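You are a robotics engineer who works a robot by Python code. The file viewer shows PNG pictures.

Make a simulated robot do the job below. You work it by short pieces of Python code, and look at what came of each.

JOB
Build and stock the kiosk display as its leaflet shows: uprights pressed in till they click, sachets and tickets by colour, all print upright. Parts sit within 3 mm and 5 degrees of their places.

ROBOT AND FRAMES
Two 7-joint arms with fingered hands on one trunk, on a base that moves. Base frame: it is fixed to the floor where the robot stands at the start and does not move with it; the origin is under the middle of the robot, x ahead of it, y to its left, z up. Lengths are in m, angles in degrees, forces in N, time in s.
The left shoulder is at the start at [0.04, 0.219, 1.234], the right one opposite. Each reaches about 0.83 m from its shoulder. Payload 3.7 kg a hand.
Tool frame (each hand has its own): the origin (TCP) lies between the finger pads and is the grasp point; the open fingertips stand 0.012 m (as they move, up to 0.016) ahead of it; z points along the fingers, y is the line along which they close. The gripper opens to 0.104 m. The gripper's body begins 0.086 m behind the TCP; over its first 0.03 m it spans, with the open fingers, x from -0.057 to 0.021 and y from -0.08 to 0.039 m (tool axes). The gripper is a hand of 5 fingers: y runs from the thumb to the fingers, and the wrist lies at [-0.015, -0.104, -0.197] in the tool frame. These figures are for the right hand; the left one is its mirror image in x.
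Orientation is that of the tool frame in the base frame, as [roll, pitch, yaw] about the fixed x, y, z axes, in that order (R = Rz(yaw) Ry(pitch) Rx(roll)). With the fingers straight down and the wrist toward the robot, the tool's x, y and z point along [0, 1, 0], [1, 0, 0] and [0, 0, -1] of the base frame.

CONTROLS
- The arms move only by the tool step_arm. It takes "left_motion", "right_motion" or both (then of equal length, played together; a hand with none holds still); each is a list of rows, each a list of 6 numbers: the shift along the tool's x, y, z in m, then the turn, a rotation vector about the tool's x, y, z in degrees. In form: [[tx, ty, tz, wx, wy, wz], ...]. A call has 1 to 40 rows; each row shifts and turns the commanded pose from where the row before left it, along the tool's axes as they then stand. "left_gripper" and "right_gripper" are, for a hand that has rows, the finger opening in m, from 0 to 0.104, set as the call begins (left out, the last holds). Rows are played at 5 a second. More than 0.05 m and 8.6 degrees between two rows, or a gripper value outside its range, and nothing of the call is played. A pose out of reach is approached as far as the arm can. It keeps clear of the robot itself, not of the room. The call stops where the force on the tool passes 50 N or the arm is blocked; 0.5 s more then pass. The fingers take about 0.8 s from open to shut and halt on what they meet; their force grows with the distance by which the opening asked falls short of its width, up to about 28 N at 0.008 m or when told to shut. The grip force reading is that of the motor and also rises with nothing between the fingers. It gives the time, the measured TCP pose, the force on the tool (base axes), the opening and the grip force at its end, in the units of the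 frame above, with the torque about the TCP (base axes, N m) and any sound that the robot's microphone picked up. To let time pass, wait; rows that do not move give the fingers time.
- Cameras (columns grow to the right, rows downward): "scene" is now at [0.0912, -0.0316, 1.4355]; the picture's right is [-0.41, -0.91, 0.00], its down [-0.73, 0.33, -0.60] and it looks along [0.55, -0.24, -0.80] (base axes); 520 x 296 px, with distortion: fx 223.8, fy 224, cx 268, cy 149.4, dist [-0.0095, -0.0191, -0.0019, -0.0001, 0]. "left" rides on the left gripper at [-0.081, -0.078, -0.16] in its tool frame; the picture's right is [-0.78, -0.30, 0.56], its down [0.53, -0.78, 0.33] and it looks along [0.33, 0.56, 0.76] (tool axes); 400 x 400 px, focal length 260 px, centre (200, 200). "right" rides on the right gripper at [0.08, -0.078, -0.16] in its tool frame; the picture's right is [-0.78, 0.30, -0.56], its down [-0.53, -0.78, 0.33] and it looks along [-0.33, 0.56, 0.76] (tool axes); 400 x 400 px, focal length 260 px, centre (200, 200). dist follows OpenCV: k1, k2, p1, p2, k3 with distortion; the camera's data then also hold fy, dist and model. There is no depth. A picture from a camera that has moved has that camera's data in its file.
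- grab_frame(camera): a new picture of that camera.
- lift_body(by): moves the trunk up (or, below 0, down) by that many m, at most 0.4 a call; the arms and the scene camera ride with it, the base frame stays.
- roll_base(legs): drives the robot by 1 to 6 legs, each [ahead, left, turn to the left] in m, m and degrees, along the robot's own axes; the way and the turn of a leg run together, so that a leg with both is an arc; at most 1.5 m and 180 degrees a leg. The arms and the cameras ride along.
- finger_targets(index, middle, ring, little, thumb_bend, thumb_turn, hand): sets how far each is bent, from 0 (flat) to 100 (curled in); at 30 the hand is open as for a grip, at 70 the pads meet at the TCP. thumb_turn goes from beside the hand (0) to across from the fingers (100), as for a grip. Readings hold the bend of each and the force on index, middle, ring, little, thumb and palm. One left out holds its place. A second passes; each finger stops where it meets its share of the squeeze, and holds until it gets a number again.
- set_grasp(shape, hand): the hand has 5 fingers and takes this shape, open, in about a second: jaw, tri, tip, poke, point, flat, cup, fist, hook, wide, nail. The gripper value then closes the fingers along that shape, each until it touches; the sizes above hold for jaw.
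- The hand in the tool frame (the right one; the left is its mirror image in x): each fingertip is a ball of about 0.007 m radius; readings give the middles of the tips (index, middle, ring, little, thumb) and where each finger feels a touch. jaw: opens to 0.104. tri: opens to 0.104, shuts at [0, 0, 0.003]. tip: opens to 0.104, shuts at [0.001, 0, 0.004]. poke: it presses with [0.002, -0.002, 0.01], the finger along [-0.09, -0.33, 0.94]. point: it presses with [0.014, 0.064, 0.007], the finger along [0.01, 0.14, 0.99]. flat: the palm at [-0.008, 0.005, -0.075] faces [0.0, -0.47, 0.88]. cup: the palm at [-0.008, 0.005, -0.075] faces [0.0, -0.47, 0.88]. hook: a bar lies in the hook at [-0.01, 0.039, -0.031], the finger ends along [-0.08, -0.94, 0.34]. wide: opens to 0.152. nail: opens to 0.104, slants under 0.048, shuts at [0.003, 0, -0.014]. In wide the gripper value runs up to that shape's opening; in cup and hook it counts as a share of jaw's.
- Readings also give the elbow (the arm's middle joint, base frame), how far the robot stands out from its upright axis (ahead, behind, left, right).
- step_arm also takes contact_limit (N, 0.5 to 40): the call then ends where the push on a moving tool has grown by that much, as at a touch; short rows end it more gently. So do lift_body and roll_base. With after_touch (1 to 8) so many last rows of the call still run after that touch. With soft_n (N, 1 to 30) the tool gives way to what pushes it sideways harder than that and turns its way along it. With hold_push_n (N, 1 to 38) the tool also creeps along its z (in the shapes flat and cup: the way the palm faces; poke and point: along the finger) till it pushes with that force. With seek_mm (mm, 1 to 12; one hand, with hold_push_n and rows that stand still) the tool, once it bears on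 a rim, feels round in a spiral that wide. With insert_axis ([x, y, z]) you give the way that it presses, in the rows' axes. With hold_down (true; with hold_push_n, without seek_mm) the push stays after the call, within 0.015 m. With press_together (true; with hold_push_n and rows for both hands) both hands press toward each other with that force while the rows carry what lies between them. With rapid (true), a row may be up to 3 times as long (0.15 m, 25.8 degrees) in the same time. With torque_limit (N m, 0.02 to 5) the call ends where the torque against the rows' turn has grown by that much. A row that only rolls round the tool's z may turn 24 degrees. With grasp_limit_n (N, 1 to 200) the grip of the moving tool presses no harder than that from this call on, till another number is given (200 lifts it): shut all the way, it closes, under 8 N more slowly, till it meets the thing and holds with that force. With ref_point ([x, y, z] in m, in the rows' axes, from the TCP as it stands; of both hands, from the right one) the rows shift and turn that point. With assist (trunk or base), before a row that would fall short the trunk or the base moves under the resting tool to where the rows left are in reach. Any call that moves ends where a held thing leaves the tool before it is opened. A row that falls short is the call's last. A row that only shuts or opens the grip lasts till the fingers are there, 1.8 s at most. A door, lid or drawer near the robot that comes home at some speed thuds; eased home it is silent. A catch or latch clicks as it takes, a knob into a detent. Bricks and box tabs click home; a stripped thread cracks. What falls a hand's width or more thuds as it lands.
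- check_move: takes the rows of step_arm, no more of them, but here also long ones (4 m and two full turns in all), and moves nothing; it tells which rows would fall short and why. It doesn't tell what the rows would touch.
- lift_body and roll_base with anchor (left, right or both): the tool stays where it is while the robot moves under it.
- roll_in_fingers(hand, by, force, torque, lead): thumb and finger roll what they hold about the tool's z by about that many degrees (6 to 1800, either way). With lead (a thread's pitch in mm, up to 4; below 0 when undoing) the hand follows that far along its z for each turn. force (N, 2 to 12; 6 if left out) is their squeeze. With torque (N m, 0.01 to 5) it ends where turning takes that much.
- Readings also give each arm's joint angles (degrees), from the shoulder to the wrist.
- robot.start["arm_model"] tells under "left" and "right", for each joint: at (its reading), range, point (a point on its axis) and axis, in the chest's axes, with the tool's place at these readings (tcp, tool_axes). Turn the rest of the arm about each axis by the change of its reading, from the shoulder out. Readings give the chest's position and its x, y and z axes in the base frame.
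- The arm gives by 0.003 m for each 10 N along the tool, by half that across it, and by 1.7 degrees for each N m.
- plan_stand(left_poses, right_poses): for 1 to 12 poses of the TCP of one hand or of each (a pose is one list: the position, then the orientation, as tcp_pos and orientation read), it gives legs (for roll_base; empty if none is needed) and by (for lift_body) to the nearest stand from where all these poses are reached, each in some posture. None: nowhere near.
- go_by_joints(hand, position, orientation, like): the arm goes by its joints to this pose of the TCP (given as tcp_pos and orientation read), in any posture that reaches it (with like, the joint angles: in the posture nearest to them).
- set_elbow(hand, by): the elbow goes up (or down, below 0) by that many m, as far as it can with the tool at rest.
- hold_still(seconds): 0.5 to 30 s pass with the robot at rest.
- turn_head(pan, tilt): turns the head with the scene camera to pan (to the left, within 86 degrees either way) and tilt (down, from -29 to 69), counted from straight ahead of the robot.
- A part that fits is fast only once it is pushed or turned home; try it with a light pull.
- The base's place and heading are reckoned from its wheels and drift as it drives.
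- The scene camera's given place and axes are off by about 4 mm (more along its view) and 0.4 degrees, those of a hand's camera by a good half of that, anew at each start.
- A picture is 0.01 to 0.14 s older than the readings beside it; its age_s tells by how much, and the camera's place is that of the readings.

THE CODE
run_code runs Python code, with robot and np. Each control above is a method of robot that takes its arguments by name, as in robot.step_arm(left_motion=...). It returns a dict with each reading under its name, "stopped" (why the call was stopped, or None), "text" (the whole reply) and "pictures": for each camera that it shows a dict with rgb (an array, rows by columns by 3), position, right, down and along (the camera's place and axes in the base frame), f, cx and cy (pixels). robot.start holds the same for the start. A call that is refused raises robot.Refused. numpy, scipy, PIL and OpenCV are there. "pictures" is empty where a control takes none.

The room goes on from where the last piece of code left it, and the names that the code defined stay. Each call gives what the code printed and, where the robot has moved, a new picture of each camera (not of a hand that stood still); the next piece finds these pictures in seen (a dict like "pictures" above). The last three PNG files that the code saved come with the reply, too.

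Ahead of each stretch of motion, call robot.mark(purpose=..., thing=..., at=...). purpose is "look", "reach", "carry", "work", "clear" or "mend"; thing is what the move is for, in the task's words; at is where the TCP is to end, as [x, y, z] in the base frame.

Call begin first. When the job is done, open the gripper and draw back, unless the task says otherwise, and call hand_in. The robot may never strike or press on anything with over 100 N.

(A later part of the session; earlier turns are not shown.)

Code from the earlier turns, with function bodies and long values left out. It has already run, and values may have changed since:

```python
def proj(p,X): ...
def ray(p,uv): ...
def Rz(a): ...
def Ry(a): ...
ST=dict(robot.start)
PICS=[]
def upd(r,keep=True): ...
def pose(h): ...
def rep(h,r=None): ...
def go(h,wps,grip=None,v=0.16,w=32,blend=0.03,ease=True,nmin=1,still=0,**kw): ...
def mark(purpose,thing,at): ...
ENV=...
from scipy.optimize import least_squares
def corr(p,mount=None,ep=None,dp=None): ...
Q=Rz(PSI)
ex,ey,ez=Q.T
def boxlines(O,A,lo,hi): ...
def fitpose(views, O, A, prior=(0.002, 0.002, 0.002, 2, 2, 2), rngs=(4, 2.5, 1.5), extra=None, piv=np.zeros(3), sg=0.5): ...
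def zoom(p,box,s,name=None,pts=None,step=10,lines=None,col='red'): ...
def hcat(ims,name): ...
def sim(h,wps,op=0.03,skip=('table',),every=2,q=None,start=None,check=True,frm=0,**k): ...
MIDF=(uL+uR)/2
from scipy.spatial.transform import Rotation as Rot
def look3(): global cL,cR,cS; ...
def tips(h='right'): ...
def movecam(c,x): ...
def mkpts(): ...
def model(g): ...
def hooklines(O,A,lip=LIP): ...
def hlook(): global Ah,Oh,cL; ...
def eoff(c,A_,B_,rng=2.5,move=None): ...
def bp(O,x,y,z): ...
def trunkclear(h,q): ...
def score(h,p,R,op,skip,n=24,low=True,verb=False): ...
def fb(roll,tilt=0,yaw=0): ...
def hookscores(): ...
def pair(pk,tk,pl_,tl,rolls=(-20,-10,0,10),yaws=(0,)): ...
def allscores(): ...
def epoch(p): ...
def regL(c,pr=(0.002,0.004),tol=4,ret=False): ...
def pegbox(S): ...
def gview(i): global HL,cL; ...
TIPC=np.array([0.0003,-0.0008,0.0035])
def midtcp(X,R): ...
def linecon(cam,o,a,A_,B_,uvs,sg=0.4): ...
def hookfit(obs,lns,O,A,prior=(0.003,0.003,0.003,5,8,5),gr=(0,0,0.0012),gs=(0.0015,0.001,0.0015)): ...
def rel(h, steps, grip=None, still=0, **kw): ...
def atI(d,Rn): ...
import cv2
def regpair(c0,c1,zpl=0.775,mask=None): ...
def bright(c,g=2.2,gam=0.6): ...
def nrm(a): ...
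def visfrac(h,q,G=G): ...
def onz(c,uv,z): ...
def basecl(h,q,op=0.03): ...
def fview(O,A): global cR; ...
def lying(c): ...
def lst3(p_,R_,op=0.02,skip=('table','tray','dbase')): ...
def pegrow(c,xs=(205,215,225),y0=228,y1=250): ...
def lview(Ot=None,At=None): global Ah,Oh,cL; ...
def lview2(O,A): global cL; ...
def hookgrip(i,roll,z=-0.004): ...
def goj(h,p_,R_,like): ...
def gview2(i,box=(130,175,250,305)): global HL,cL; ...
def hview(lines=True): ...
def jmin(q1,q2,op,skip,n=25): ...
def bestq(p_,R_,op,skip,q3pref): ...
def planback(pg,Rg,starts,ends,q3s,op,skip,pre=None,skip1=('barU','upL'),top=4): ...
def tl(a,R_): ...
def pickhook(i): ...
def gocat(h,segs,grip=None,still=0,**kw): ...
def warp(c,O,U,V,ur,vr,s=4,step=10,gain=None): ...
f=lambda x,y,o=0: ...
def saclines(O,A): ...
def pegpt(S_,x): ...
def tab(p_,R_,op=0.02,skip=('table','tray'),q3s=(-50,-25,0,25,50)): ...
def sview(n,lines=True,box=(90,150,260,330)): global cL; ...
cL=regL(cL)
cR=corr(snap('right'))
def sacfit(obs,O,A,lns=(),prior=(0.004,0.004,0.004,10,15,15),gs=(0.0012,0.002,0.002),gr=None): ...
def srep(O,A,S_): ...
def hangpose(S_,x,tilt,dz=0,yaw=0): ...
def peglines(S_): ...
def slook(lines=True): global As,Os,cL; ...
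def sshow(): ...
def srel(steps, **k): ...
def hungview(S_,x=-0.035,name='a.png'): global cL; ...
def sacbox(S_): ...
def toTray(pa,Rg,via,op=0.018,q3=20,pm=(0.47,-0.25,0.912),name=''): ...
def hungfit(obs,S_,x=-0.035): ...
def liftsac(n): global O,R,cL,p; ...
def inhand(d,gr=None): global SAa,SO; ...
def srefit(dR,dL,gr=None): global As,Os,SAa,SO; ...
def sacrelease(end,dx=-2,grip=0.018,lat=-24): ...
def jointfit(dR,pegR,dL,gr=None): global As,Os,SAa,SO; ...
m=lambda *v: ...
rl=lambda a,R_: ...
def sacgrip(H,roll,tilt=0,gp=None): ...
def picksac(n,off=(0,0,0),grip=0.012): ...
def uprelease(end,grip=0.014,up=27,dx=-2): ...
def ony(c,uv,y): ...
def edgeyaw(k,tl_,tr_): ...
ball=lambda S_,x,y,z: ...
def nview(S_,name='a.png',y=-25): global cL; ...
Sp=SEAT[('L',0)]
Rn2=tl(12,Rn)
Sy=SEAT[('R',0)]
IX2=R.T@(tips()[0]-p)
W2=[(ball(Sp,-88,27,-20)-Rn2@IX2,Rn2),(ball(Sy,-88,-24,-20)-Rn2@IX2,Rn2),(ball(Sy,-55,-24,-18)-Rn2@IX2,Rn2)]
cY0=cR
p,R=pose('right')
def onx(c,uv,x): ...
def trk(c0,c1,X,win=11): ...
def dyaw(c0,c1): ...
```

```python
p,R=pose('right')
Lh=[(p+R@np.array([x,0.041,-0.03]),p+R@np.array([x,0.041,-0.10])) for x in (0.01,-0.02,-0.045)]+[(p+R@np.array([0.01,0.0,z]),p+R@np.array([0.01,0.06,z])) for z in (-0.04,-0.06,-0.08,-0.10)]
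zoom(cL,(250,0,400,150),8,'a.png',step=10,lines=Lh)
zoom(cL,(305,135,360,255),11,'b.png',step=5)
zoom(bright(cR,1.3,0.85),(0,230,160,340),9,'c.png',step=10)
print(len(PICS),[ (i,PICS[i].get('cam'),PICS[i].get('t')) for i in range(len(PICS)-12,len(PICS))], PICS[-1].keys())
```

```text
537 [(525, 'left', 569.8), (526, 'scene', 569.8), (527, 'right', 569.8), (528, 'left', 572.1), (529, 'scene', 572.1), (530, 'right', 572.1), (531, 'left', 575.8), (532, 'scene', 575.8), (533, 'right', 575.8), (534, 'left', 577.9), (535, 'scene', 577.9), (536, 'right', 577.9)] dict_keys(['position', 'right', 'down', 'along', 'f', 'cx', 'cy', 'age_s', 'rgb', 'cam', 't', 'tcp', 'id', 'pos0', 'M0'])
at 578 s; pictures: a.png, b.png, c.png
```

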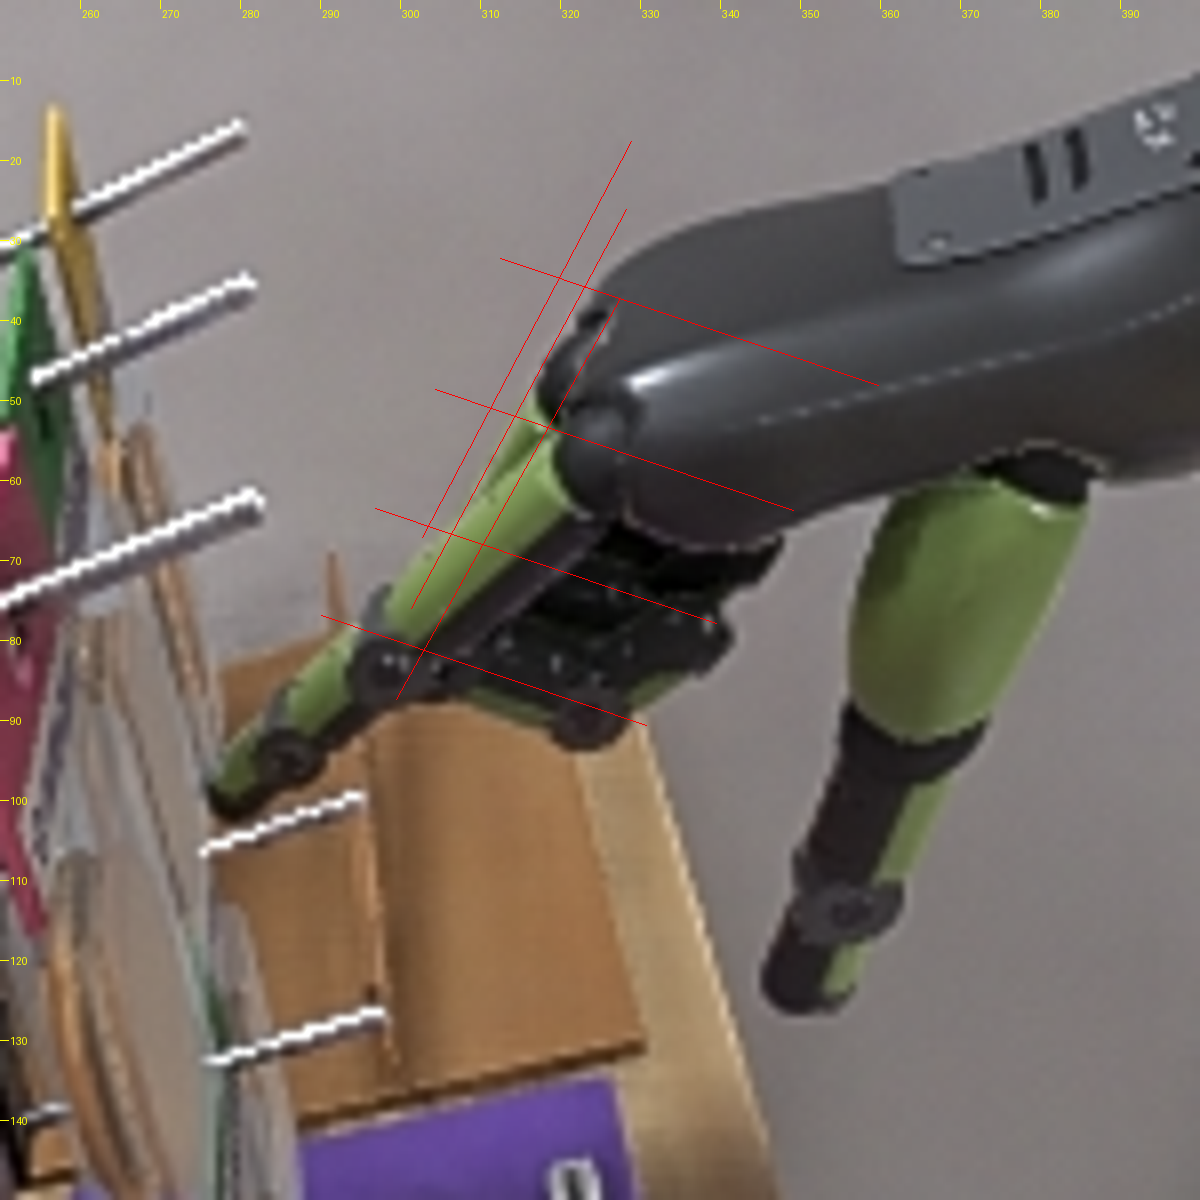

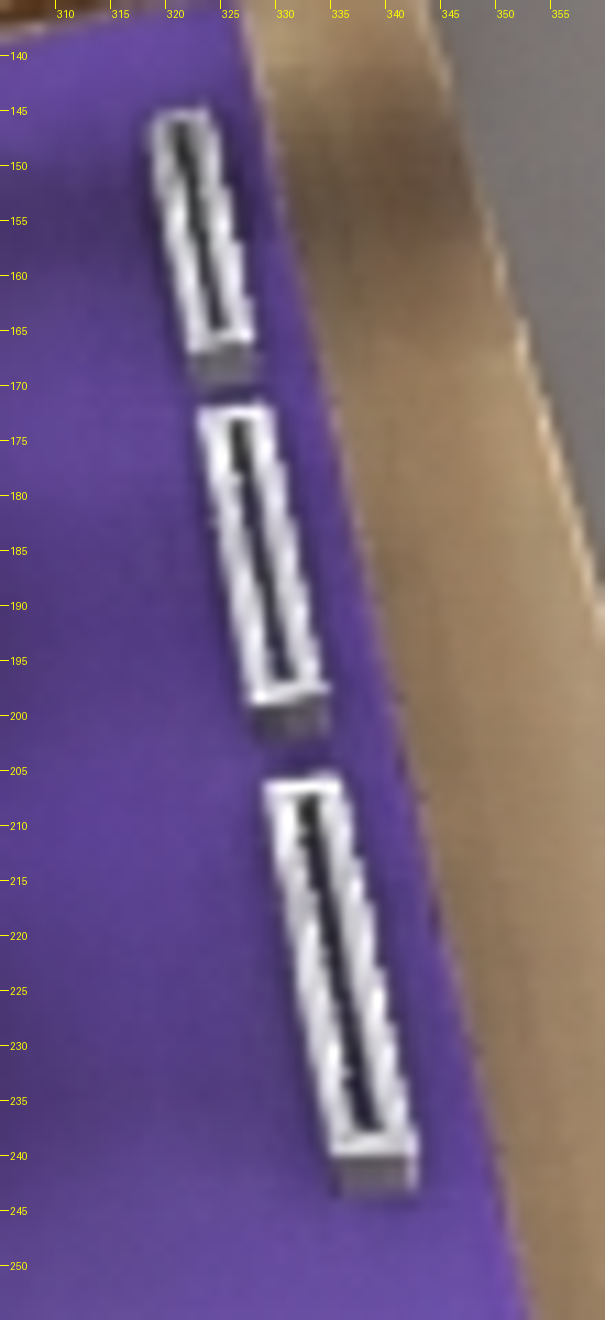

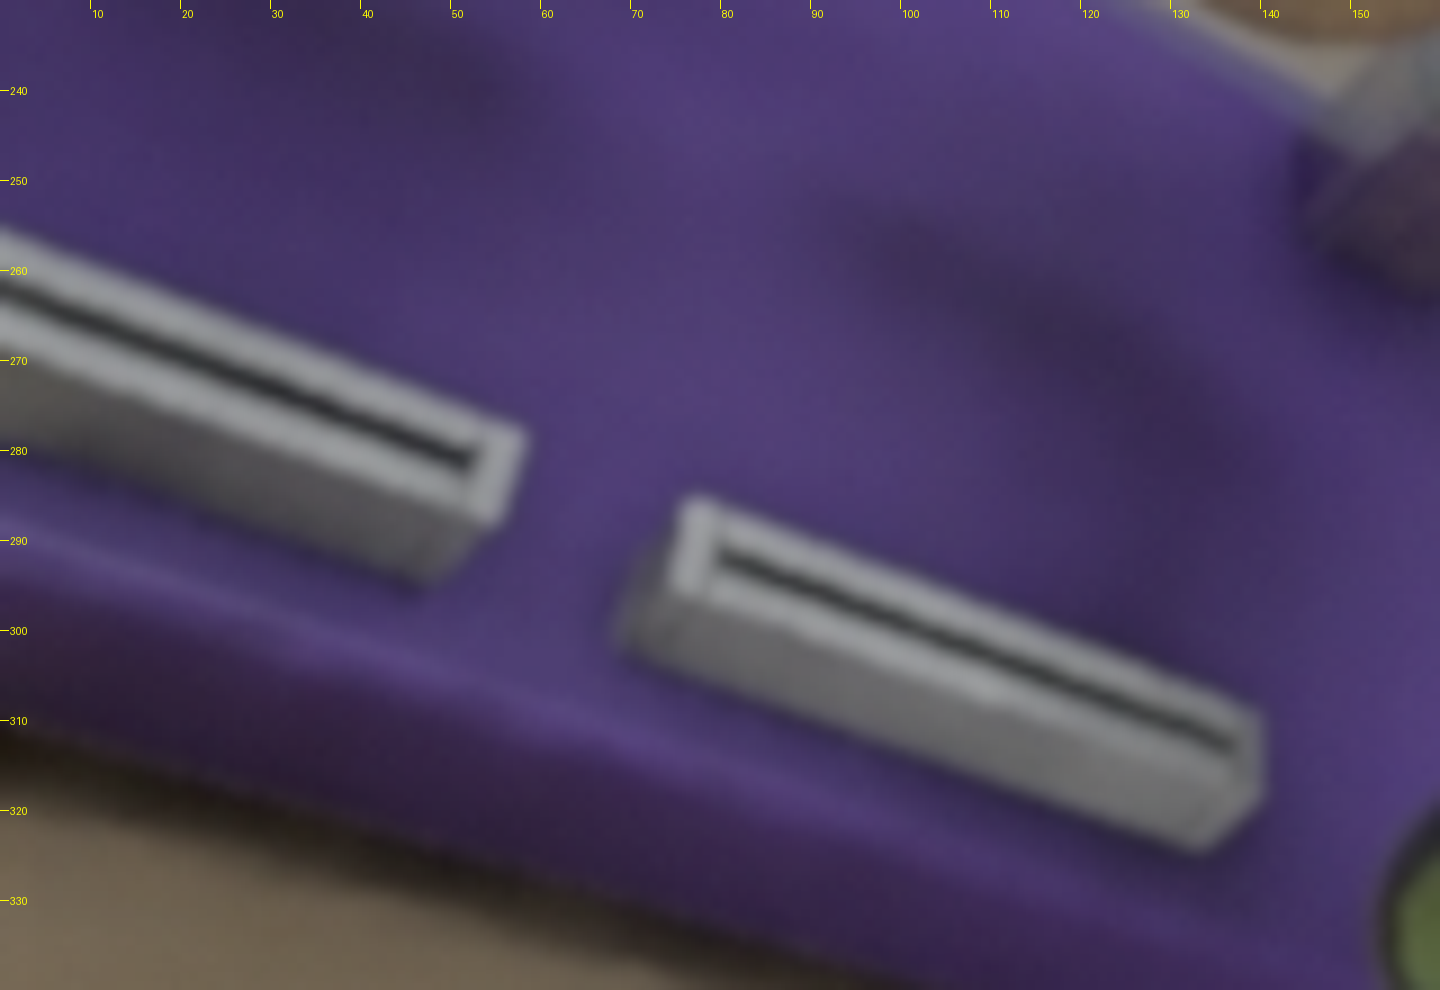

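```python
oL={('R',1,-1,0):(318.4,145.3),('R',-1,-1,0):(323.7,144.8),('R',1,1,0):(322.3,166.8),('R',-1,1,0):(327.8,166),('M',1,-1,0):(322.9,172),('M',-1,-1,0):(329.3,171.6),('M',1,1,0):(327.7,199),('M',-1,1,0):(334.4,198),('L',1,-1,0):(329,206),('L',-1,-1,0):(336,205.5),('L',1,1,0):(335,240),('L',-1,1,0):(343,239.8),('L',1,1,1):(335.8,244),('L',-1,1,1):(343.3,243.5)}
oR={('M',1,-1,0):(58.8,277.5),('M',-1,-1,0):(55.3,288.5),('M',-1,-1,1):(47,296),('R',1,1,0):(76.3,284.3),('R',-1,1,0):(73.7,295.5),('R',-1,1,1):(68.3,302),('R',1,-1,0):(140.3,309),('R',-1,-1,0):(140.7,318),('R',-1,-1,1):(133.5,325)}
def hp(x,k):
    c,sx,sy,sz=k; return MIDF+Q@x[:3]+Q@Rz(np.degrees(x[3]))@np.array([sx*x[4]/2,{'L':1,'M':0,'R':-1}[c]*x[7]+sy*x[5]/2,-sz*x[6]])
def f(x):
    c=movecam(cR,x[8:14])
    return np.concatenate([(proj(cL,hp(x,k))-uv)/0.4 for k,uv in oL.items()]+[(proj(c,hp(x,k))-uv)/0.5 for k,uv in oR.items()]+[x[8:11]/0.0015,x[11:14]/0.004,[(x[7]-0.072)/0.0005]])
so=least_squares(f,np.r_[-0.093,0,0.008,0,0.0105,0.059,0.009,0.072,np.zeros(6)],loss='soft_l1',x_scale=0.001); x=so.x
print((x[:3]*1e3).round(1),np.degrees(x[3]).round(2),(x[4:8]*1e3).round(1),(x[8:11]@Q*1e3).round(1),np.degrees(x[11:]).round(2)); print(so.fun.round(1)); print(np.sqrt(np.diag(np.linalg.inv(so.jac.T@so.jac)))*1e3)
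HX=x.copy()
# right-camera pictures that show the tickets
TK={'y':np.array([0.584,-0.289,0.798]),'p':np.array([0.580,-0.374,0.798]),'g':np.array([0.577,-0.459,0.798])}
for i,c in enumerate(PICS):
    if c['cam']=='right' and c['t']>180:
        cc=corr(c); o=[]
        for k,X in TK.items():
            d=(X-cc['position'])@cc['along']; u=proj(cc,X)
            if 0.05<d<0.24 and 15<u[0]<385 and 15<u[1]<385 and (u[0]<185 or u[1]>320 or u[1]<140): o.append((k,u.round().astype(int).tolist(),round(d,2)))
        if o: print(i,c['t'],cc['position'].round(2),o)
```

```text
[-91.9  -0.1   7.9] 0.04 [ 9.  58.2  9.2 72. ] [ 0.9 -0.6  0.1] [ 0.04 -0.05 -0.1 ]
[-0.5  0.9  0.1 -0.7 -0.8  0.2  0.7 -0.5  0.2  1.1 -0.2 -0.4  0.  -0.1  0.6  0.2 -0.1  0.1  0.2 -0.7  0.2  0.2  0.1 -0.6 -0.7  0.3  0.2  0.4 -0.5  0.7 -0.2
 -1.   2.1 -0.4  0.5  0.8  0.7 -1.4 -2.7  0.4  0.1  0.1 -0.5  1.3  0.  -0.5  0.6 -0.4  0.1  0.2 -0.2 -0.4 -0.1]
[0.1793 1.3361 1.3685 2.1949 0.2588 0.3989 0.414  0.3453 1.1306 1.245  1.1275 3.3732 3.8159 3.6961]
186 189.8 [ 0.48 -0.22  0.99] [('y', [126, 262], np.float64(0.22))]
189 191.6 [ 0.48 -0.22  0.98] [('y', [124, 255], np.float64(0.2))]
192 193.9 [ 0.48 -0.22  0.98] [('y', [122, 257], np.float64(0.21))]
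195 197.1 [ 0.45 -0.22  0.97] [('y', [129, 262], np.float64(0.21))]
198 199.1 [ 0.45 -0.22  0.96] [('y', [129, 262], np.float64(0.21))]
201 200.2 [ 0.45 -0.22  0.97] [('y', [133, 266], np.float64(0.22))]
204 201.2 [ 0.45 -0.22  0.98] [('y', [133, 266], np.float64(0.22))]
207 203.9 [ 0.47 -0.23  0.98] [('y', [128, 261], np.float64(0.21))]
249 228.1 [ 0.46 -0.28  0.99] [('y', [104, 319], np.float64(0.2))]
252 229.7 [ 0.47 -0.28  0.98] [('y', [101, 317], np.float64(0.19)), ('p', [148, 217], np.float64(0.23))]
282 311.1 [ 0.55 -0.14  0.99] [('y', [133, 93], np.float64(0.22))]
285 312.9 [ 0.55 -0.14  0.98] [('y', [135, 77], np.float64(0.21))]
288 314.5 [ 0.55 -0.14  0.98] [('y', [133, 82], np.float64(0.21))]
291 317.0 [ 0.55 -0.14  0.98] [('y', [135, 80], np.float64(0.21))]
320 349.2 [ 0.45 -0.3   1.01] [('y', [84, 139], np.float64(0.22))]
323 352.5 [ 0.45 -0.3   0.96] [('y', [104, 106], np.float64(0.18))]
326 355.1 [ 0.45 -0.3   0.96] [('y', [104, 106], np.float64(0.18))]
327 356.7 [ 0.45 -0.3   0.99] [('y', [93, 129], np.float64(0.21)), ('p', [176, 190], np.float64(0.24))]
345 376.8 [ 0.45 -0.34  1.  ] [('y', [33, 97], np.float64(0.2)), ('p', [125, 166], np.float64(0.23))]
348 381.8 [ 0.45 -0.34  0.95] [('y', [42, 50], np.float64(0.16)), ('p', [150, 140], np.float64(0.2))]
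366 399.8 [ 0.45 -0.35  0.97] [('p', [79, 107], np.float64(0.19))]
369 405.7 [ 0.45 -0.35  0.92] [('p', [116, 76], np.float64(0.16))]
372 407.6 [ 0.45 -0.35  0.97] [('p', [78, 104], np.float64(0.19)), ('g', [155, 181], np.float64(0.24))]
373 410.1 [ 0.45 -0.35  0.97] [('p', [79, 104], np.float64(0.19)), ('g', [155, 181], np.float64(0.24))]
391 426.5 [ 0.56 -0.31  1.05] [('p', [99, 318], np.float64(0.23))]
394 429.5 [ 0.56 -0.31  1.  ] [('p', [116, 322], np.float64(0.19)), ('g', [207, 359], np.float64(0.22))]
397 431.4 [ 0.56 -0.31  1.05] [('p', [101, 321], np.float64(0.23))]
398 433.4 [ 0.56 -0.31  1.05] [('p', [101, 321], np.float64(0.23))]
416 452.8 [ 0.57 -0.26  1.06] [('y', [110, 326], np.float64(0.23))]
419 455.9 [ 0.56 -0.25  1.02] [('y', [127, 322], np.float64(0.19)), ('p', [222, 362], np.float64(0.21))]
422 457.8 [ 0.57 -0.25  1.06] [('y', [115, 327], np.float64(0.23))]
440 473.7 [ 0.56 -0.35  1.02] [('g', [70, 306], np.float64(0.21))]
443 477.7 [ 0.56 -0.35  0.97] [('g', [107, 317], np.float64(0.18))]
446 479.5 [ 0.56 -0.35  1.02] [('g', [72, 310], np.float64(0.21))]
at 578 s; pictures: none, as the robot has not moved
```

```python
HOLD={c:MIDF+Q@np.array([-0.0919,s*0.072,0.008]) for c,s in (('L',1),('M',0),('R',-1))}
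def tv(i,k,s=7,r=(55,55)):
    c=corr(PICS[i]); u=proj(c,TK[k]-[0,0,0.012]).round().astype(int)
    return zoom(bright(c,1.3,0.85),(u[0]-r[0],u[1]-r[1],u[0]+r[0],u[1]+r[1]),s,step=10)
hcat([tv(323,'y'),tv(419,'y')],'a.png'); hcat([tv(369,'p'),tv(394,'p')],'b.png'); hcat([tv(372,'g'),tv(443,'g')],'c.png')
```

```text
at 578 s; pictures: a.png, b.png, c.png
```

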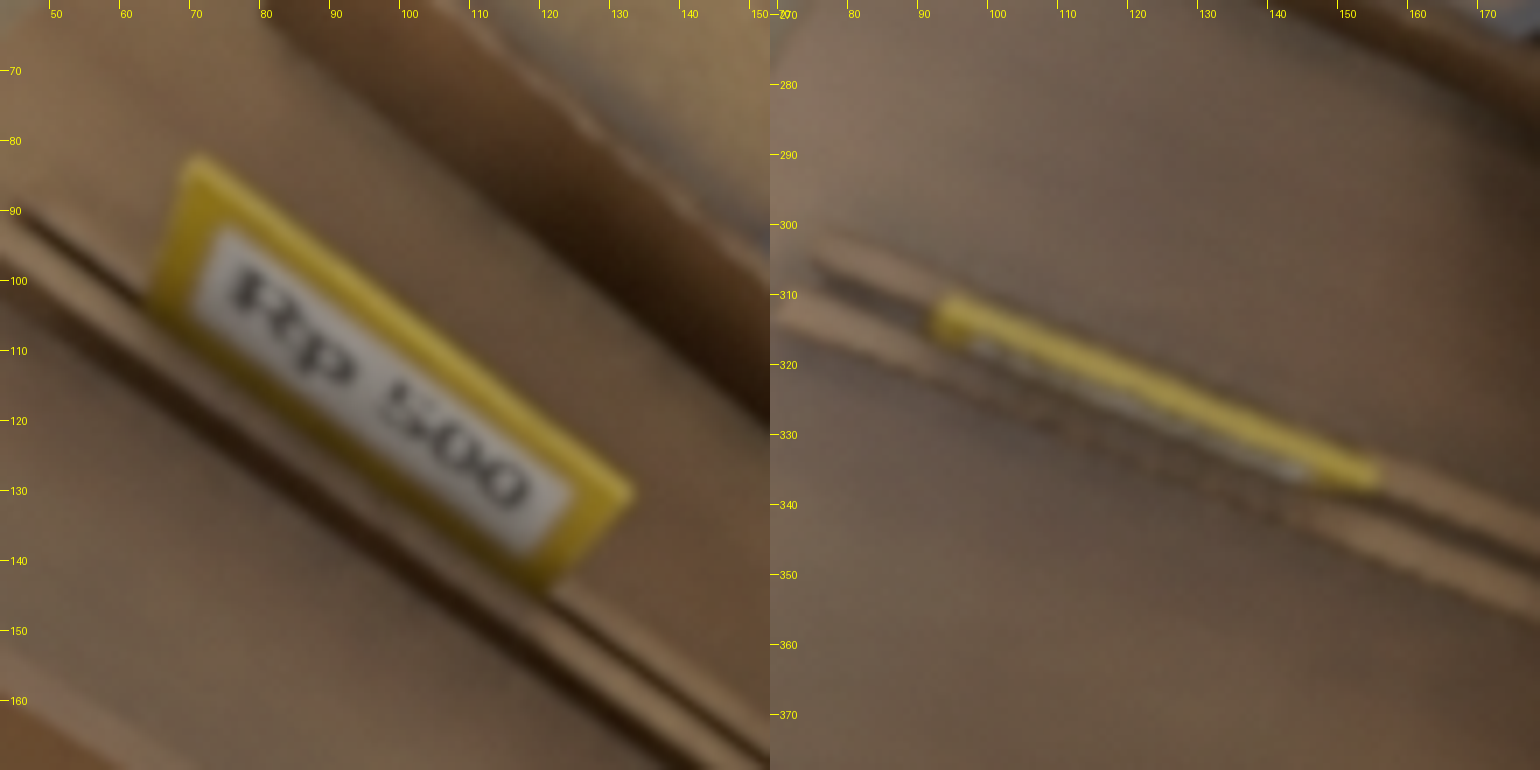

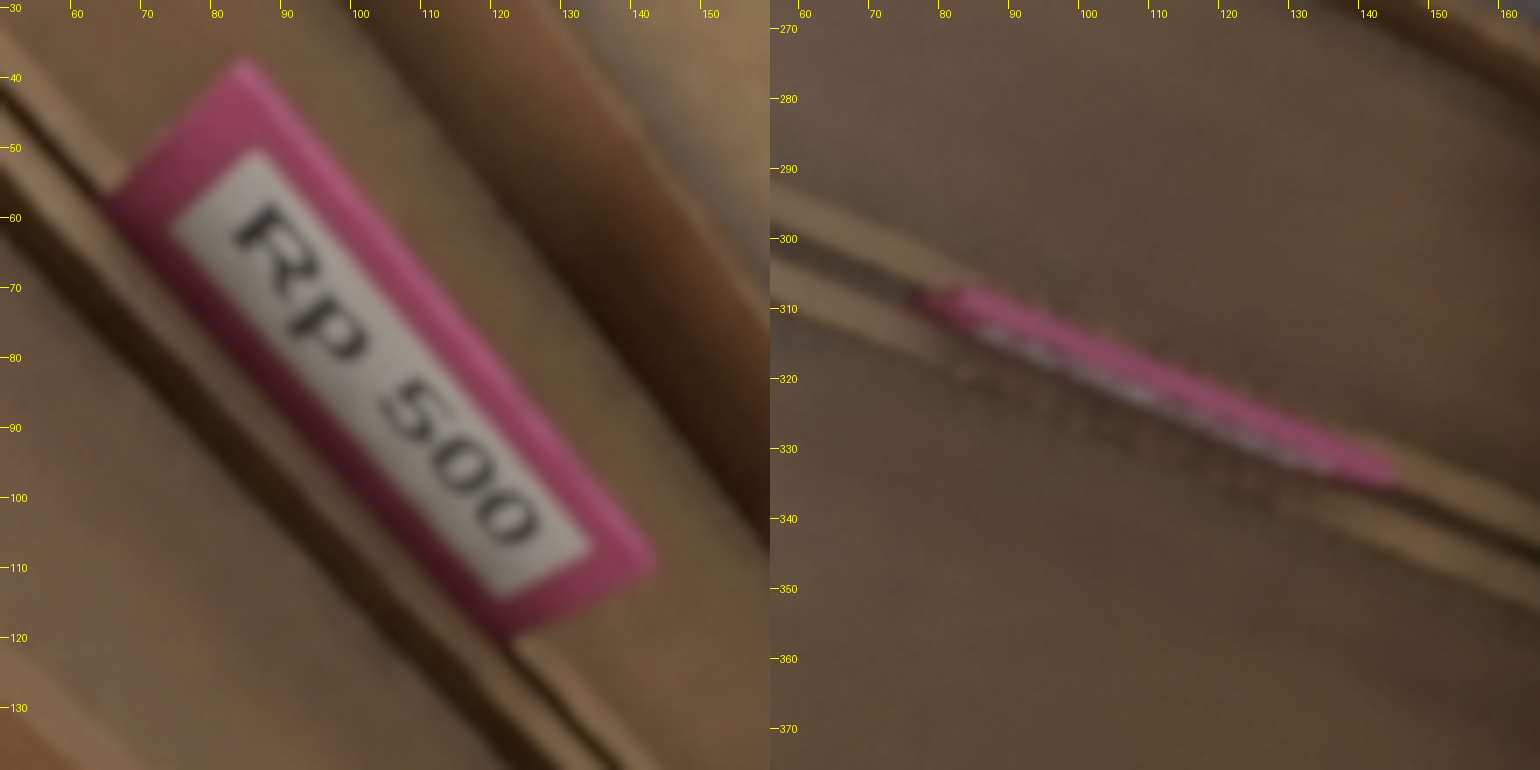

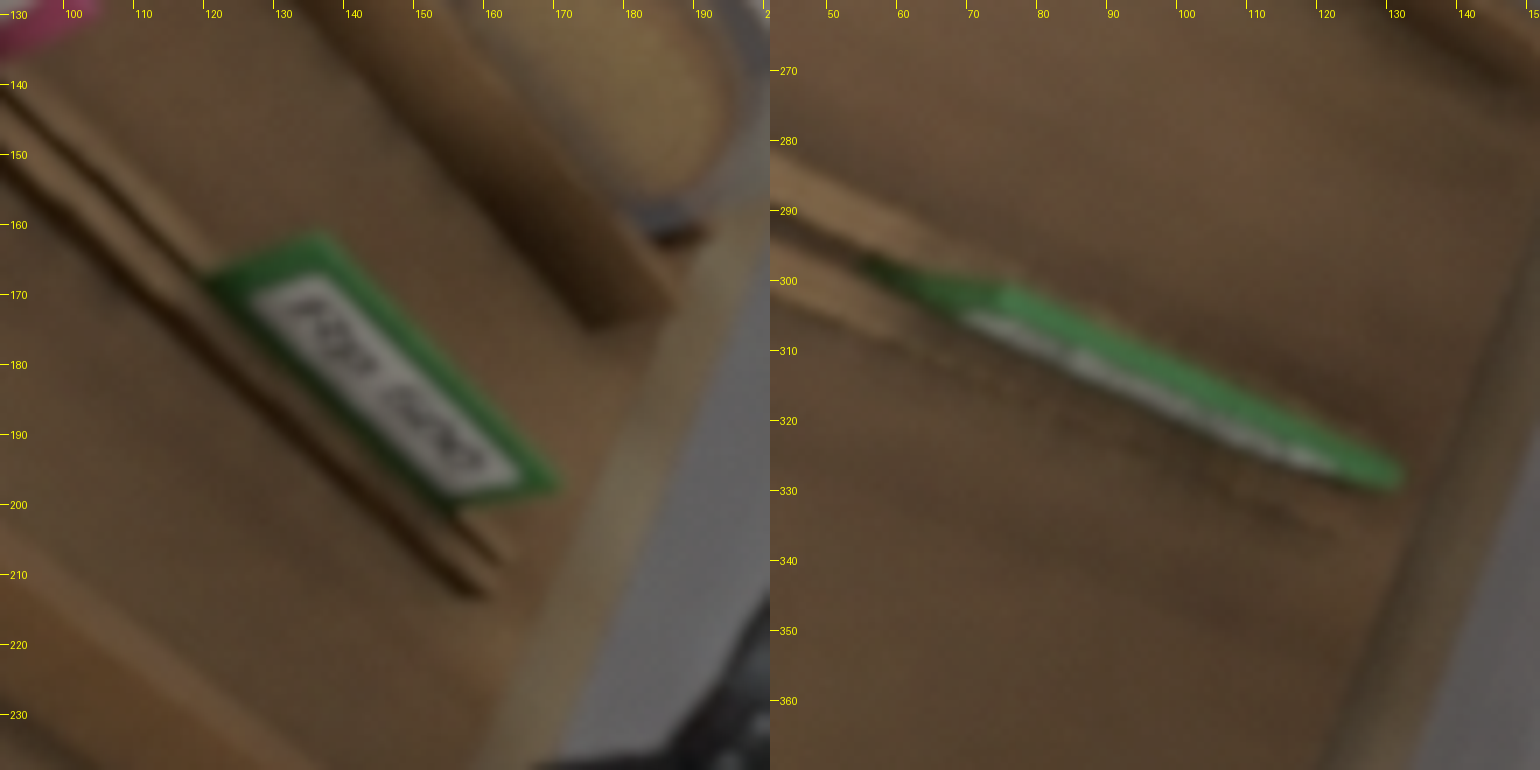

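```python
OB=[('y',323,{'TL':(70.8,83),'TR':(133,130.3),'lTL':(74.7,92),'lTR':(125,130.5),'lBL':(69.7,103.7),'lBR':(117.7,139.7)}),('y',419,{'TL':(94,312),'TR':(156,335.7),'lBL':(97,317.5),'lBR':(146.5,337.3)}),
('p',369,{'TL':(84.7,37.7),'TR':(144,109),'lTL':(86.7,50),'lTR':(134.7,107),'lBL':(74,61.3),'lBR':(121.7,115)}),('p',394,{'TL':(83,308.3),'TR':(145,333.3)}),
('g',372,{'TL':(136.5,161),'TR':(171,197.7),'lTL':(136.3,166.7),'lTR':(165.7,196.5),'lBL':(126,170),'lBR':(155.3,199)}),('g',443,{'TL':(75,301.5),'TR':(132,327.7)})]
CC={i:corr(PICS[i]) for _,i,_ in OB}
def tp(d): W,lw,lt,lb=d; return {'TL':(0,W/2,0),'TR':(0,-W/2,0),'lTL':(-.001,lw/2,-lt),'lTR':(-.001,-lw/2,-lt),'lBL':(-.001,lw/2,-lb),'lBR':(-.001,-lw/2,-lb)}
def f(x):
    P=tp(x[:4]); r=[]
    for j,(k,i,d) in enumerate(OB):
        m='ypg'.index(k); O=TK[k]+x[5+4*m:8+4*m]; A=Q@Rz(np.degrees(x[4]))@Ry(np.degrees(x[8+4*m])); c=dict(CC[i]); c['position']=c['position']+x[17+3*j:20+3*j]
        r+=[(proj(c,O+A@np.array(P[n]))-uv)/0.5 for n,uv in d.items()]
    return np.concatenate(r+[x[17:]/0.0012,x[[8,12,16]]/0.05,[(x[7]-x[11])/0.0002,(x[7]-x[15])/0.0002]])
so=least_squares(f,np.r_[0.05,0.042,0.006,0.02,np.zeros(13+18)],loss='soft_l1',x_scale=0.001); x=so.x
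print((x[:4]*1e3).round(1),np.degrees(x[4]).round(2)); 
for m,k in enumerate('ypg'): print(k,TK[k]+x[5+4*m:8+4*m],np.degrees(x[8+4*m]).round(1))
print((x[17:]*1e3).round(1),np.abs(so.fun).max())
TKf={k:TK[k]+x[5+4*m:8+4*m] for m,k in enumerate('ypg')}; TKd=x[:4].copy(); TKyaw=np.degrees(x[4]); print(TIPC)
```

```text
[49.8 40.8  4.  18.1] 0.17
y [ 0.5828 -0.2895  0.7979] 1.3
p [ 0.5804 -0.3741  0.7979] 2.6
g [ 0.5774 -0.4584  0.7979] 1.3
[-0.3  0.2  0.8  0.3 -0.2 -0.2 -0.3  0.5  0.2  0.3 -0.5 -0.1  0.1  0.3 -0.7 -0.1 -0.3  0.1] 4.53632744878729
[ 0.0003 -0.0008  0.0035]
at 578 s; pictures: none, as the robot has not moved
```

```python
GT=np.array([0,0,-0.0075])
for k,c,rolls in (('y','R',(10,)),('p','L',(10,0)),('g','M',(0,-8,-15))):
    for ro in rolls:
        Rg=fb(ro,12,-3); pg=midtcp(TKf[k]+GT,Rg); print(k,ro,'pick'); tab(pg,Rg,skip=('table','tray','tickets'),q3s=(-25,0,25,50))
        pp=midtcp(HOLD[c]+[0,0,0.03],Rg); print(' place'); tab(pp,Rg,skip=('table','holders'),q3s=(-25,0,25))
Rg=fb(10,12,-3); pa=midtcp(TKf['y']+GT+[0,0,0.035],Rg)
p,R=pose('right'); pw=p+Q@np.array([-0.03,-0.005,0.0]); 
q1,_=sim('right',[(pw,R)],op=0.03,every=5)
for q3 in (-10,0,10,20,30):
    q2=bestq(pa,Rg,0.02,(),q3); print(q2.round(),jmin(q1,q2,0.02,('table','tickets')))
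```

```text
y 10 pick
     [ 17  39 -24  82  47 -35   7] 62 (0.037, 'post:26') 0.24
     [ 13  21   2  82  41 -50 -15] 43 (0.07, 'dbase:12') 0.16
     [ 17   2  24  82  30 -62 -35] 25 (0.07, 'dbase:12') 0.08
     [ 28 -13  49  82  16 -70 -55] 10 (0.07, 'dbase:12') 0.06
 place
     [ -1  32 -25 116  11 -52  36] 27 (0.0, 'pegR0:2') 0.15
     [ -8   0   1 116  15 -60  -5] 23 (0.0, 'pegR0:2') 0.04
p 10 pick
     [ 23  45 -26  67  73 -32 -16] 65 (-0.012, 'post:26') 0.27
     [ 19  29   2  67  57 -48 -27] 52 (0.018, 'post:27') 0.21
     [ 23  14  26  67  40 -61 -41] 36 (0.049, 'post:27') 0.15
     [ 33   1  50  67  22 -69 -57] 24 (0.08, 'post:27') 0.13
 place
     [ -9  -4 -25 115 -12 -58  19] 19 (0.0, 'pegL0:2') -0.02
p 0 pick
     [ 21  43 -25  74  50 -33  -4] 66 (0.004, 'post:26') 0.26
     [ 17  26   2  74  42 -47 -24] 49 (0.036, 'post:27') 0.19
     [ 21   9  26  74  30 -58 -43] 32 (0.071, 'post:27') 0.13
     [ 32  -4  50  74  16 -65 -62] 18 (0.095, 'post:28') 0.1
 place
     [-12 -14 -23 113 -25 -58   9] 9 (-0.003, 'pegL0:2') -0.06
g 0 pick
     [ 28  43 -21  54  74 -34 -34] 52 (-0.034, 'post:26') 0.27
     [ 26  34  -2  54  61 -43 -40] 52 (-0.015, 'post:26') 0.24
     [ 29  22  24  54  42 -54 -52] 44 (0.02, 'post:26') 0.2
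     [ 37  11  49  54  23 -61 -66] 34 (0.042, 'rwall:21') 0.18
 place
     [ -5   8 -25 117 -12 -63  21] 26 (-0.003, 'pegM0:2') 0.04
     [-13 -16  -8 117 -11 -57  -9] 7 (-0.003, 'pegM0:2') -0.05
g -8 pick
     [ 28  46 -29  61  61 -28 -20] 58 (-0.029, 'post:26') 0.27
     [ 23  32   0  61  48 -41 -36] 55 (0.002, 'post:26') 0.22
     [ 26  18  25  61  34 -51 -52] 40 (0.034, 'post:27') 0.18
     [ 35   6  49  61  18 -58 -69] 29 (0.06, 'rwall:9') 0.15
 place
     [ -8  -2 -23 116 -22 -62  10] 20 (0.001, 'pegM0:2') -0.0
     [-13 -18 -12 116 -22 -56  -9] 5 (0.001, 'pegM0:2') -0.07
g -15 pick
     [ 25  45 -27  65  44 -28 -10] 62 (-0.017, 'post:26') 0.27
     [ 21  30   1  65  37 -39 -33] 52 (0.017, 'post:27') 0.21
     [ 25  15  25  65  27 -48 -53] 37 (0.046, 'post:27') 0.16
     [ 34   3  50  65  14 -54 -73] 25 (0.066, 'rwall:9') 0.14
 place
     [ -8  -4 -25 114 -31 -63  10] 18 (0.006, 'pegM0:17') -0.02
2 rows: every row is in reach
   [ 0.499 -0.145  0.868] [  0  41 -45 122 -41 -54  72] e0.000 E [ 0.07 -0.29  0.99] (0.004, 'pegR0:1')
   [ 0.469 -0.149  0.868] [ -6  44 -44 125 -44 -55  75] e0.000 E [ 0.05 -0.3   1.  ] (0.032, 'pegR0:1')
[ 14.  31.  -8.  87.  43. -48.  -1.] ((-0.01, 'tray:12', np.float64(0.54)), 0.082)
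[ 13.  25.  -1.  87.  41. -53.  -8.] ((-0.002, 'tray:12', np.float64(0.58)), 0.082)
[ 14.  15.  10.  87.  36. -60. -18.] ((0.01, 'tray:12', np.float64(0.75)), 0.082)
[ 17.   5.  21.  87.  30. -66. -28.] ((0.015, 'tray:12', np.float64(0.96)), 0.082)
[ 20.  -1.  28.  87.  26. -69. -35.] ((0.015, 'tray:12', np.float64(1.0)), 0.075)
at 578 s; pictures: scene
```

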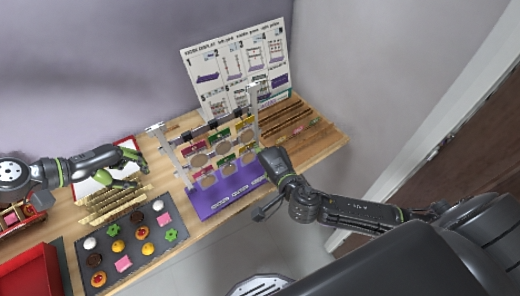

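```python
Rg=fb(10,12,-3); pa=midtcp(TKf['y']+GT+[0,0,0.04],Rg)
p,R=pose('right'); Ww=[(p+Q@np.array([-0.022,-0.004,0.002]),R),(p+Q@np.array([-0.032,-0.02,0.025]),tl(-8,R))]
q1,_=sim('right',Ww,op=0.05,every=2,v=0.1)
q2=bestq(pa,Rg,0.02,(),15); c=jmin(q1,q2,0.02,('table','tickets')); print(q2.round(),c)
if c[0][0]>0.012:
    mark('clear','lower yellow sachet',Ww[-1][0]); r=go('right',Ww,grip=0.02,v=0.08,blend=0.008)
    c=jmin(np.array(ST['right_joint angles']),q2,0.02,('table','tickets')); print(c)
    if c[0][0]>0.012:
        mark('reach','yellow ticket',pa); r=goj('right',pa,Rg,q2)
TP=tp((0.05,0.0408,0.004,0.0181)); TP.update({'BL':(0,0.025,-0.034),'BR':(0,-0.025,-0.034)})
def tklines(O,A): return boxlines(O,A,(-0.001,-0.025,TP['BL'][2]),(0.001,0.025,0))+boxlines(O,A,(-0.001,-0.0204,-0.0181),(-0.001,0.0204,-0.004))
def tkview(O,A,name='a.png'):
    global cL
    look3(); u=proj(cR,O-[0,0,0.015]).round().astype(int)
    hcat([zoom(bright(cR,1.4,0.85),(u[0]-50,u[1]-50,u[0]+50,u[1]+50),8,step=10,lines=L_) for L_ in (tklines(O,A),None)],name)
tkview(TKf['y'],Q)
```

```text
6 rows: every row is in reach
   [ 0.499 -0.145  0.868] [  0  41 -45 122 -41 -54  72] e0.000 E [ 0.07 -0.29  0.99] (0.003, 'pegR0:1')
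   [ 0.487 -0.147  0.869] [ -2  42 -44 123 -42 -55  73] e0.000 E [ 0.06 -0.3   0.99] (0.011, 'pegR0:1')
   [ 0.47  -0.158  0.884] [ -1  47 -43 130 -31 -59  68] e0.000 E [ 0.06 -0.32  1.01] (0.027, 'pegR0:0')
   [ 0.466 -0.164  0.893] [  1  50 -43 132 -24 -62  64] e0.000 E [ 0.07 -0.33  1.02] (0.017, 'post:32')
[ 15.  12.  14.  88.  34. -63. -21.] ((0.017, 'post:32', np.float64(0.0)), 0.103)
right t 579.9 stop: None p [0.4648, -0.1628, 0.8948] o [152.6, 5.8, 79.9] F [-0.1, 0.2, -0.6] M [-0.02, 0.03, 0.0] w 0.0215 g 0.0 ff [0.1, 0.0, 0.0, 0.1, 0.0, 0.1] 
   q [0.8, 50.4, -42.7, 132.9, -23.7, -62.4, 65.0] E [0.0636, -0.3324, 1.0228]
   >> right joints allow a turn about the tool's z of: [110.0, -300.0]
   >> the right forearm leant on something, up to 22 N
((0.018, 'post:32', np.float64(0.0)), 0.103)
right t 582.2 stop: None p [0.5834, -0.2905, 0.8342] o [167.9, -10.1, 84.9] F [0.3, -0.6, 1.0] M [0.0, -0.02, -0.02] w 0.0205 g 0.0 ff [0.0, 0.0, 0.0, 0.0, 0.1, 0.0] 
   q [14.3, 12.7, 12.8, 89.0, 34.7, -62.2, -19.5] E [0.1793, -0.1909, 0.9422]
   >> the right forearm leant on something, up to 24 N
at 582 s; pictures: scene, right, a.png
```

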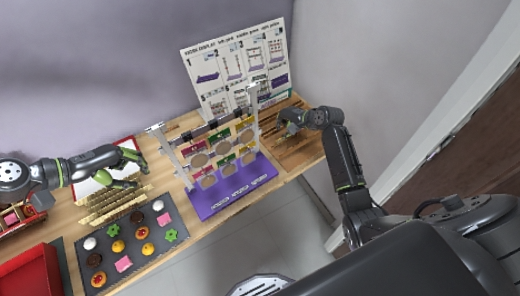

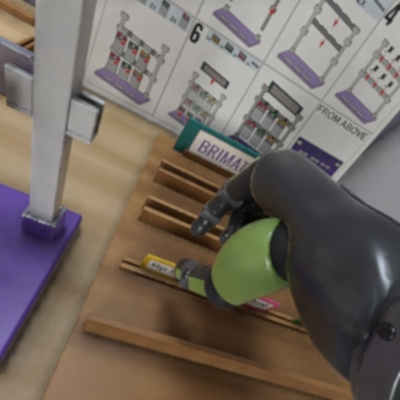

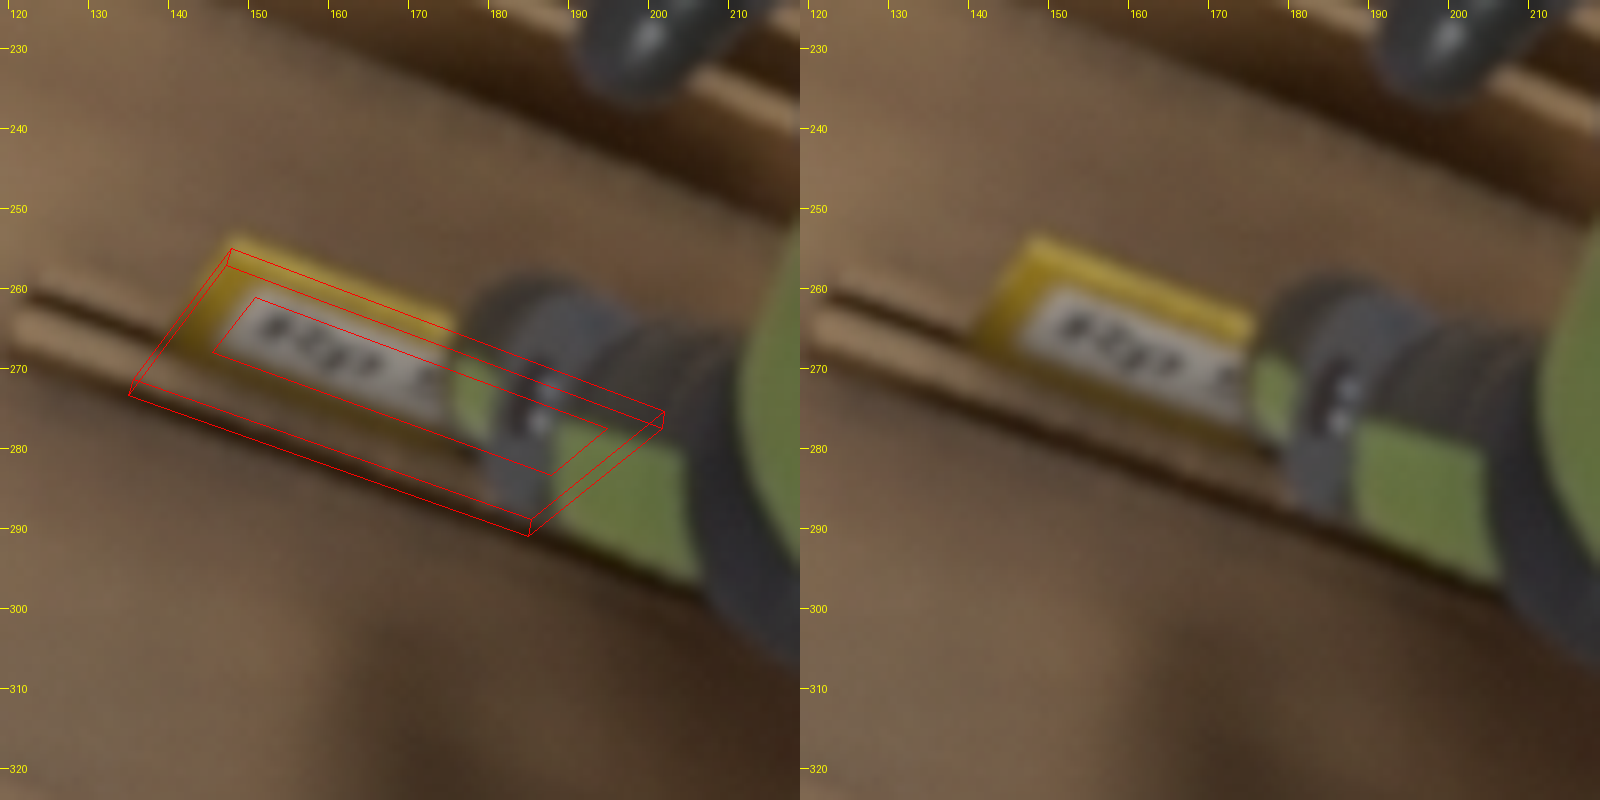

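```python
a=PICS[535]; b=[c for c in PICS if c['cam']=='scene'][-1]; a0=PICS[523]
print(a0['t'],a['t'],b['t'],a0['position'],b['position'])
E=np.array([0.0636,-0.3324,1.0228])
ims=[zoom(bright(corr(c),1.5,0.8),(300,20,520,296),3,step=20) for c in (a0,b)]
hcat(ims,'a.png')
for i,c in enumerate(PICS):
    if c['cam']=='scene':
        cc=corr(c); X=np.array([0.08,-0.39,1.02]); d=(X-cc['position'])@cc['along']; u=proj(cc,X)
        if d>0.1 and 0<u[0]<520 and 0<u[1]<296 and i%1==0 and (i<60 or 255<i<280): print(i,c['t'],u.round(),round(d,2),cc['position'].round(2))
print(proj(corr(b),np.array([0.08,-0.39,1.02])))
```

```text
565.5 577.9 582.2 [0.1946 0.0749 1.4353] [0.1947 0.0739 1.4362]
0 0.0 [444. 223.] 0.41 [ 0.1  -0.03  1.44]
3 2.5 [444. 223.] 0.41 [ 0.1  -0.03  1.44]
6 4.8 [515. 244.] 0.39 [0.29 0.03 1.44]
11 10.8 [514. 243.] 0.39 [0.29 0.03 1.44]
14 12.8 [514. 243.] 0.39 [0.29 0.03 1.44]
17 16.1 [514. 243.] 0.39 [0.29 0.03 1.44]
20 21.7 [514. 243.] 0.39 [0.29 0.03 1.43]
23 23.4 [514. 243.] 0.39 [0.29 0.03 1.44]
29 34.4 [514. 243.] 0.39 [0.29 0.03 1.44]
32 40.8 [514. 244.] 0.39 [0.29 0.03 1.44]
35 45.9 [513. 243.] 0.39 [0.29 0.03 1.44]
40 47.5 [514. 243.] 0.39 [0.29 0.03 1.44]
44 48.5 [513. 243.] 0.39 [0.29 0.03 1.44]
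49 52.0 [513. 243.] 0.39 [0.29 0.03 1.44]
53 56.7 [514. 243.] 0.39 [0.29 0.03 1.44]
257 237.4 [478. 196.] 0.45 [0.2  0.07 1.44]
260 238.5 [478. 196.] 0.45 [0.2  0.07 1.44]
263 240.4 [478. 196.] 0.45 [0.2  0.07 1.44]
266 240.4 [478. 196.] 0.45 [0.2  0.07 1.44]
[479.0678 196.5282]
at 582 s; pictures: a.png
```

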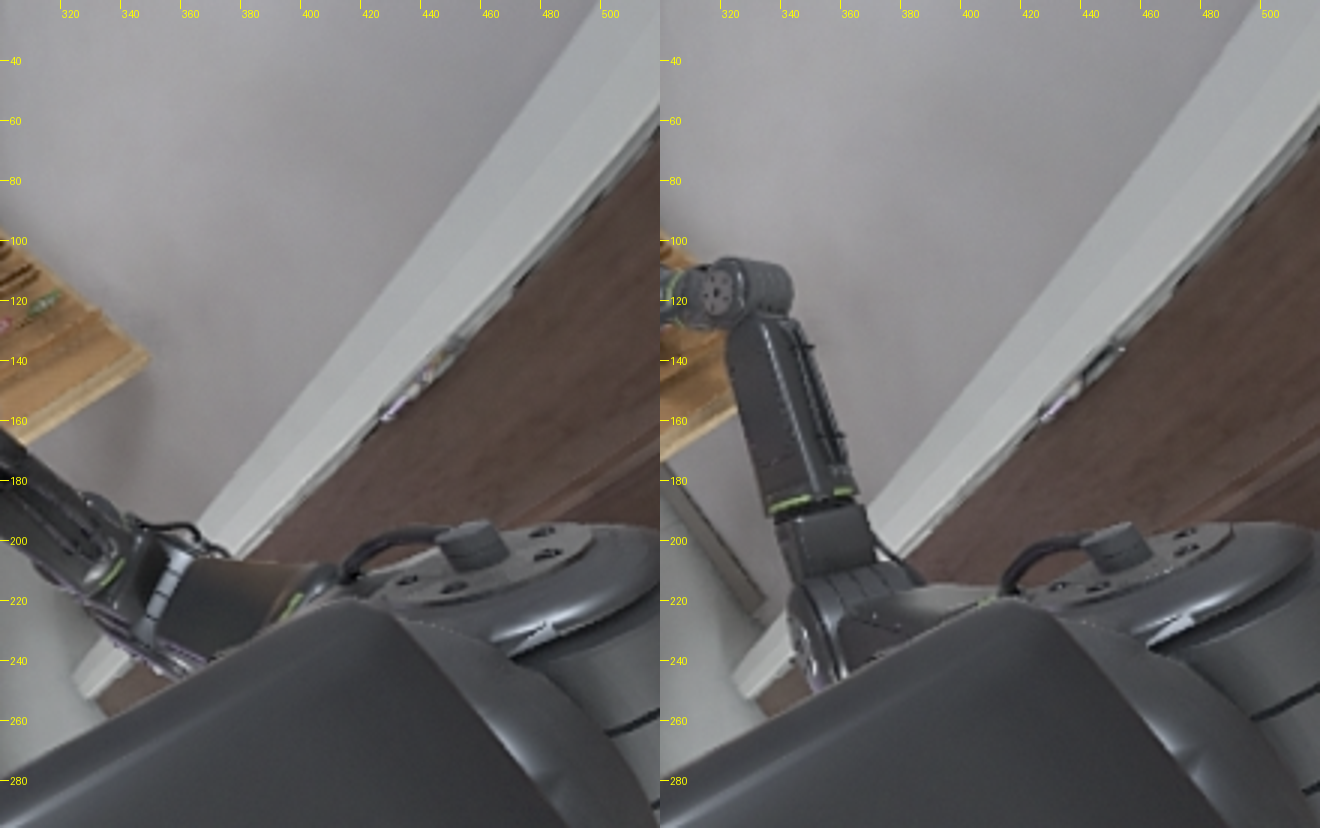

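```python
ENV['post']=([-0.5,-0.6,0],[0.28,-0.378,2.2])
def tkfit(obs,O,A,prior=(0.002,0.002,0.001,1,2,1),gr=None):
    T=tips(); mid=(T[0]+T[4])/2
    def ef(o,a):
        r=[(proj(c_,o+a@np.array(TP[n]))-uv)/0.5 for c_,d in obs for n,uv in d.items()]
        if gr is not None: r.append((a.T@(mid-o)-gr)/np.array([.0007,.0015,.0015]))
        return np.concatenate(r)
    o,a=fitpose([],O,A,extra=ef,prior=prior,rngs=(1,)); print(ef(o,a).round(1),'rpy',Rot.from_matrix(Q.T@a).as_euler('xyz',degrees=True).round(1)); return o,a
def picktk(k,O,grip=0.012):
    T=tips(); m=((T[0]+T[4])/2-O)@Q*1e3; g=GT*1e3; d=g-m; print(m,d)
    r=rel('right',[[d[0],d[1],d[2]+22],list(d)],v=0.06,grip=grip)
    T=tips(); m=((T[0]+T[4])/2-O)@Q*1e3; print(m, ST['right_finger forces'])
    if np.abs(m-g).max()<3 and max(ST['right_finger forces'])<0.5:
        r=upd(robot.step_arm(right_motion=[[0.]*6]*3,right_gripper=0.0,grasp_limit_n=7.5)); rep('right',r); print(ST['right_touch'])
    T=tips(); print(((T-O)@Q*1e3)[[0,4]].round(1))
O,A=tkfit([(cR,{'TL':(148,254.3),'lTL':(150.7,259.7),'lBL':(145.7,267)})],TKf['y'],Q)
mark('reach','yellow ticket',midtcp(O+GT,Rg))
picktk('y',O); tkview(O,Q)
```

```text
fit mm [1.2 0.3 0.2] deg [-0.04  0.81 -0.2 ] sd [0.8 0.3 1. ] [0.88 1.58 1.01] rms 0.39 n 12
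[-0.4  0.5  0.8  0.  -0.3 -0.4] rpy [-0.   0.8 -0.2]
[-0.1856 -0.2896 32.8079] [  0.1856   0.2896 -40.3079]
right t 583.8 stop: None p [0.5834, -0.2917, 0.7923] o [167.9, -10.0, 84.8] F [1.2, 0.2, -1.1] M [-0.05, -0.02, -0.02] w 0.0137 g 0.1 ff [0.1, 0.0, 0.0, 0.0, 0.0, 0.1] 
   q [13.4, 12.2, 12.2, 82.4, 36.6, -55.6, -23.8] E [0.175, -0.1891, 0.9375]
   >> right joints allow a turn about the tool's z of: [50.0, -90.0]
[ 0.3566 -2.0638 -8.0369] [0.1, 0.0, 0.0, 0.0, 0.0, 0.1]
right t 585.3 stop: None p [0.5831, -0.2915, 0.7924] o [167.9, -10.0, 84.8] F [-1.1, -1.2, -0.3] M [0.0, -0.01, 0.02] w 0.0005 g 7.4 ff [6.1, 0.1, 0.0, 0.0, 6.5, 0.1] 
   q [13.4, 12.2, 12.2, 82.4, 36.5, -55.7, -23.8] E [0.175, -0.1891, 0.9375]
   >> right joints allow a turn about the tool's z of: [50.0, -90.0]
[[0.0012, 0.0004, 0.0025], None, None, None, [0.0002, -0.0023, 0.0039]]
[[  5.4   0.6  -7.9]
 [ -8.3  -0.8 -10.4]]
at 585 s; pictures: scene, right, a.png
```

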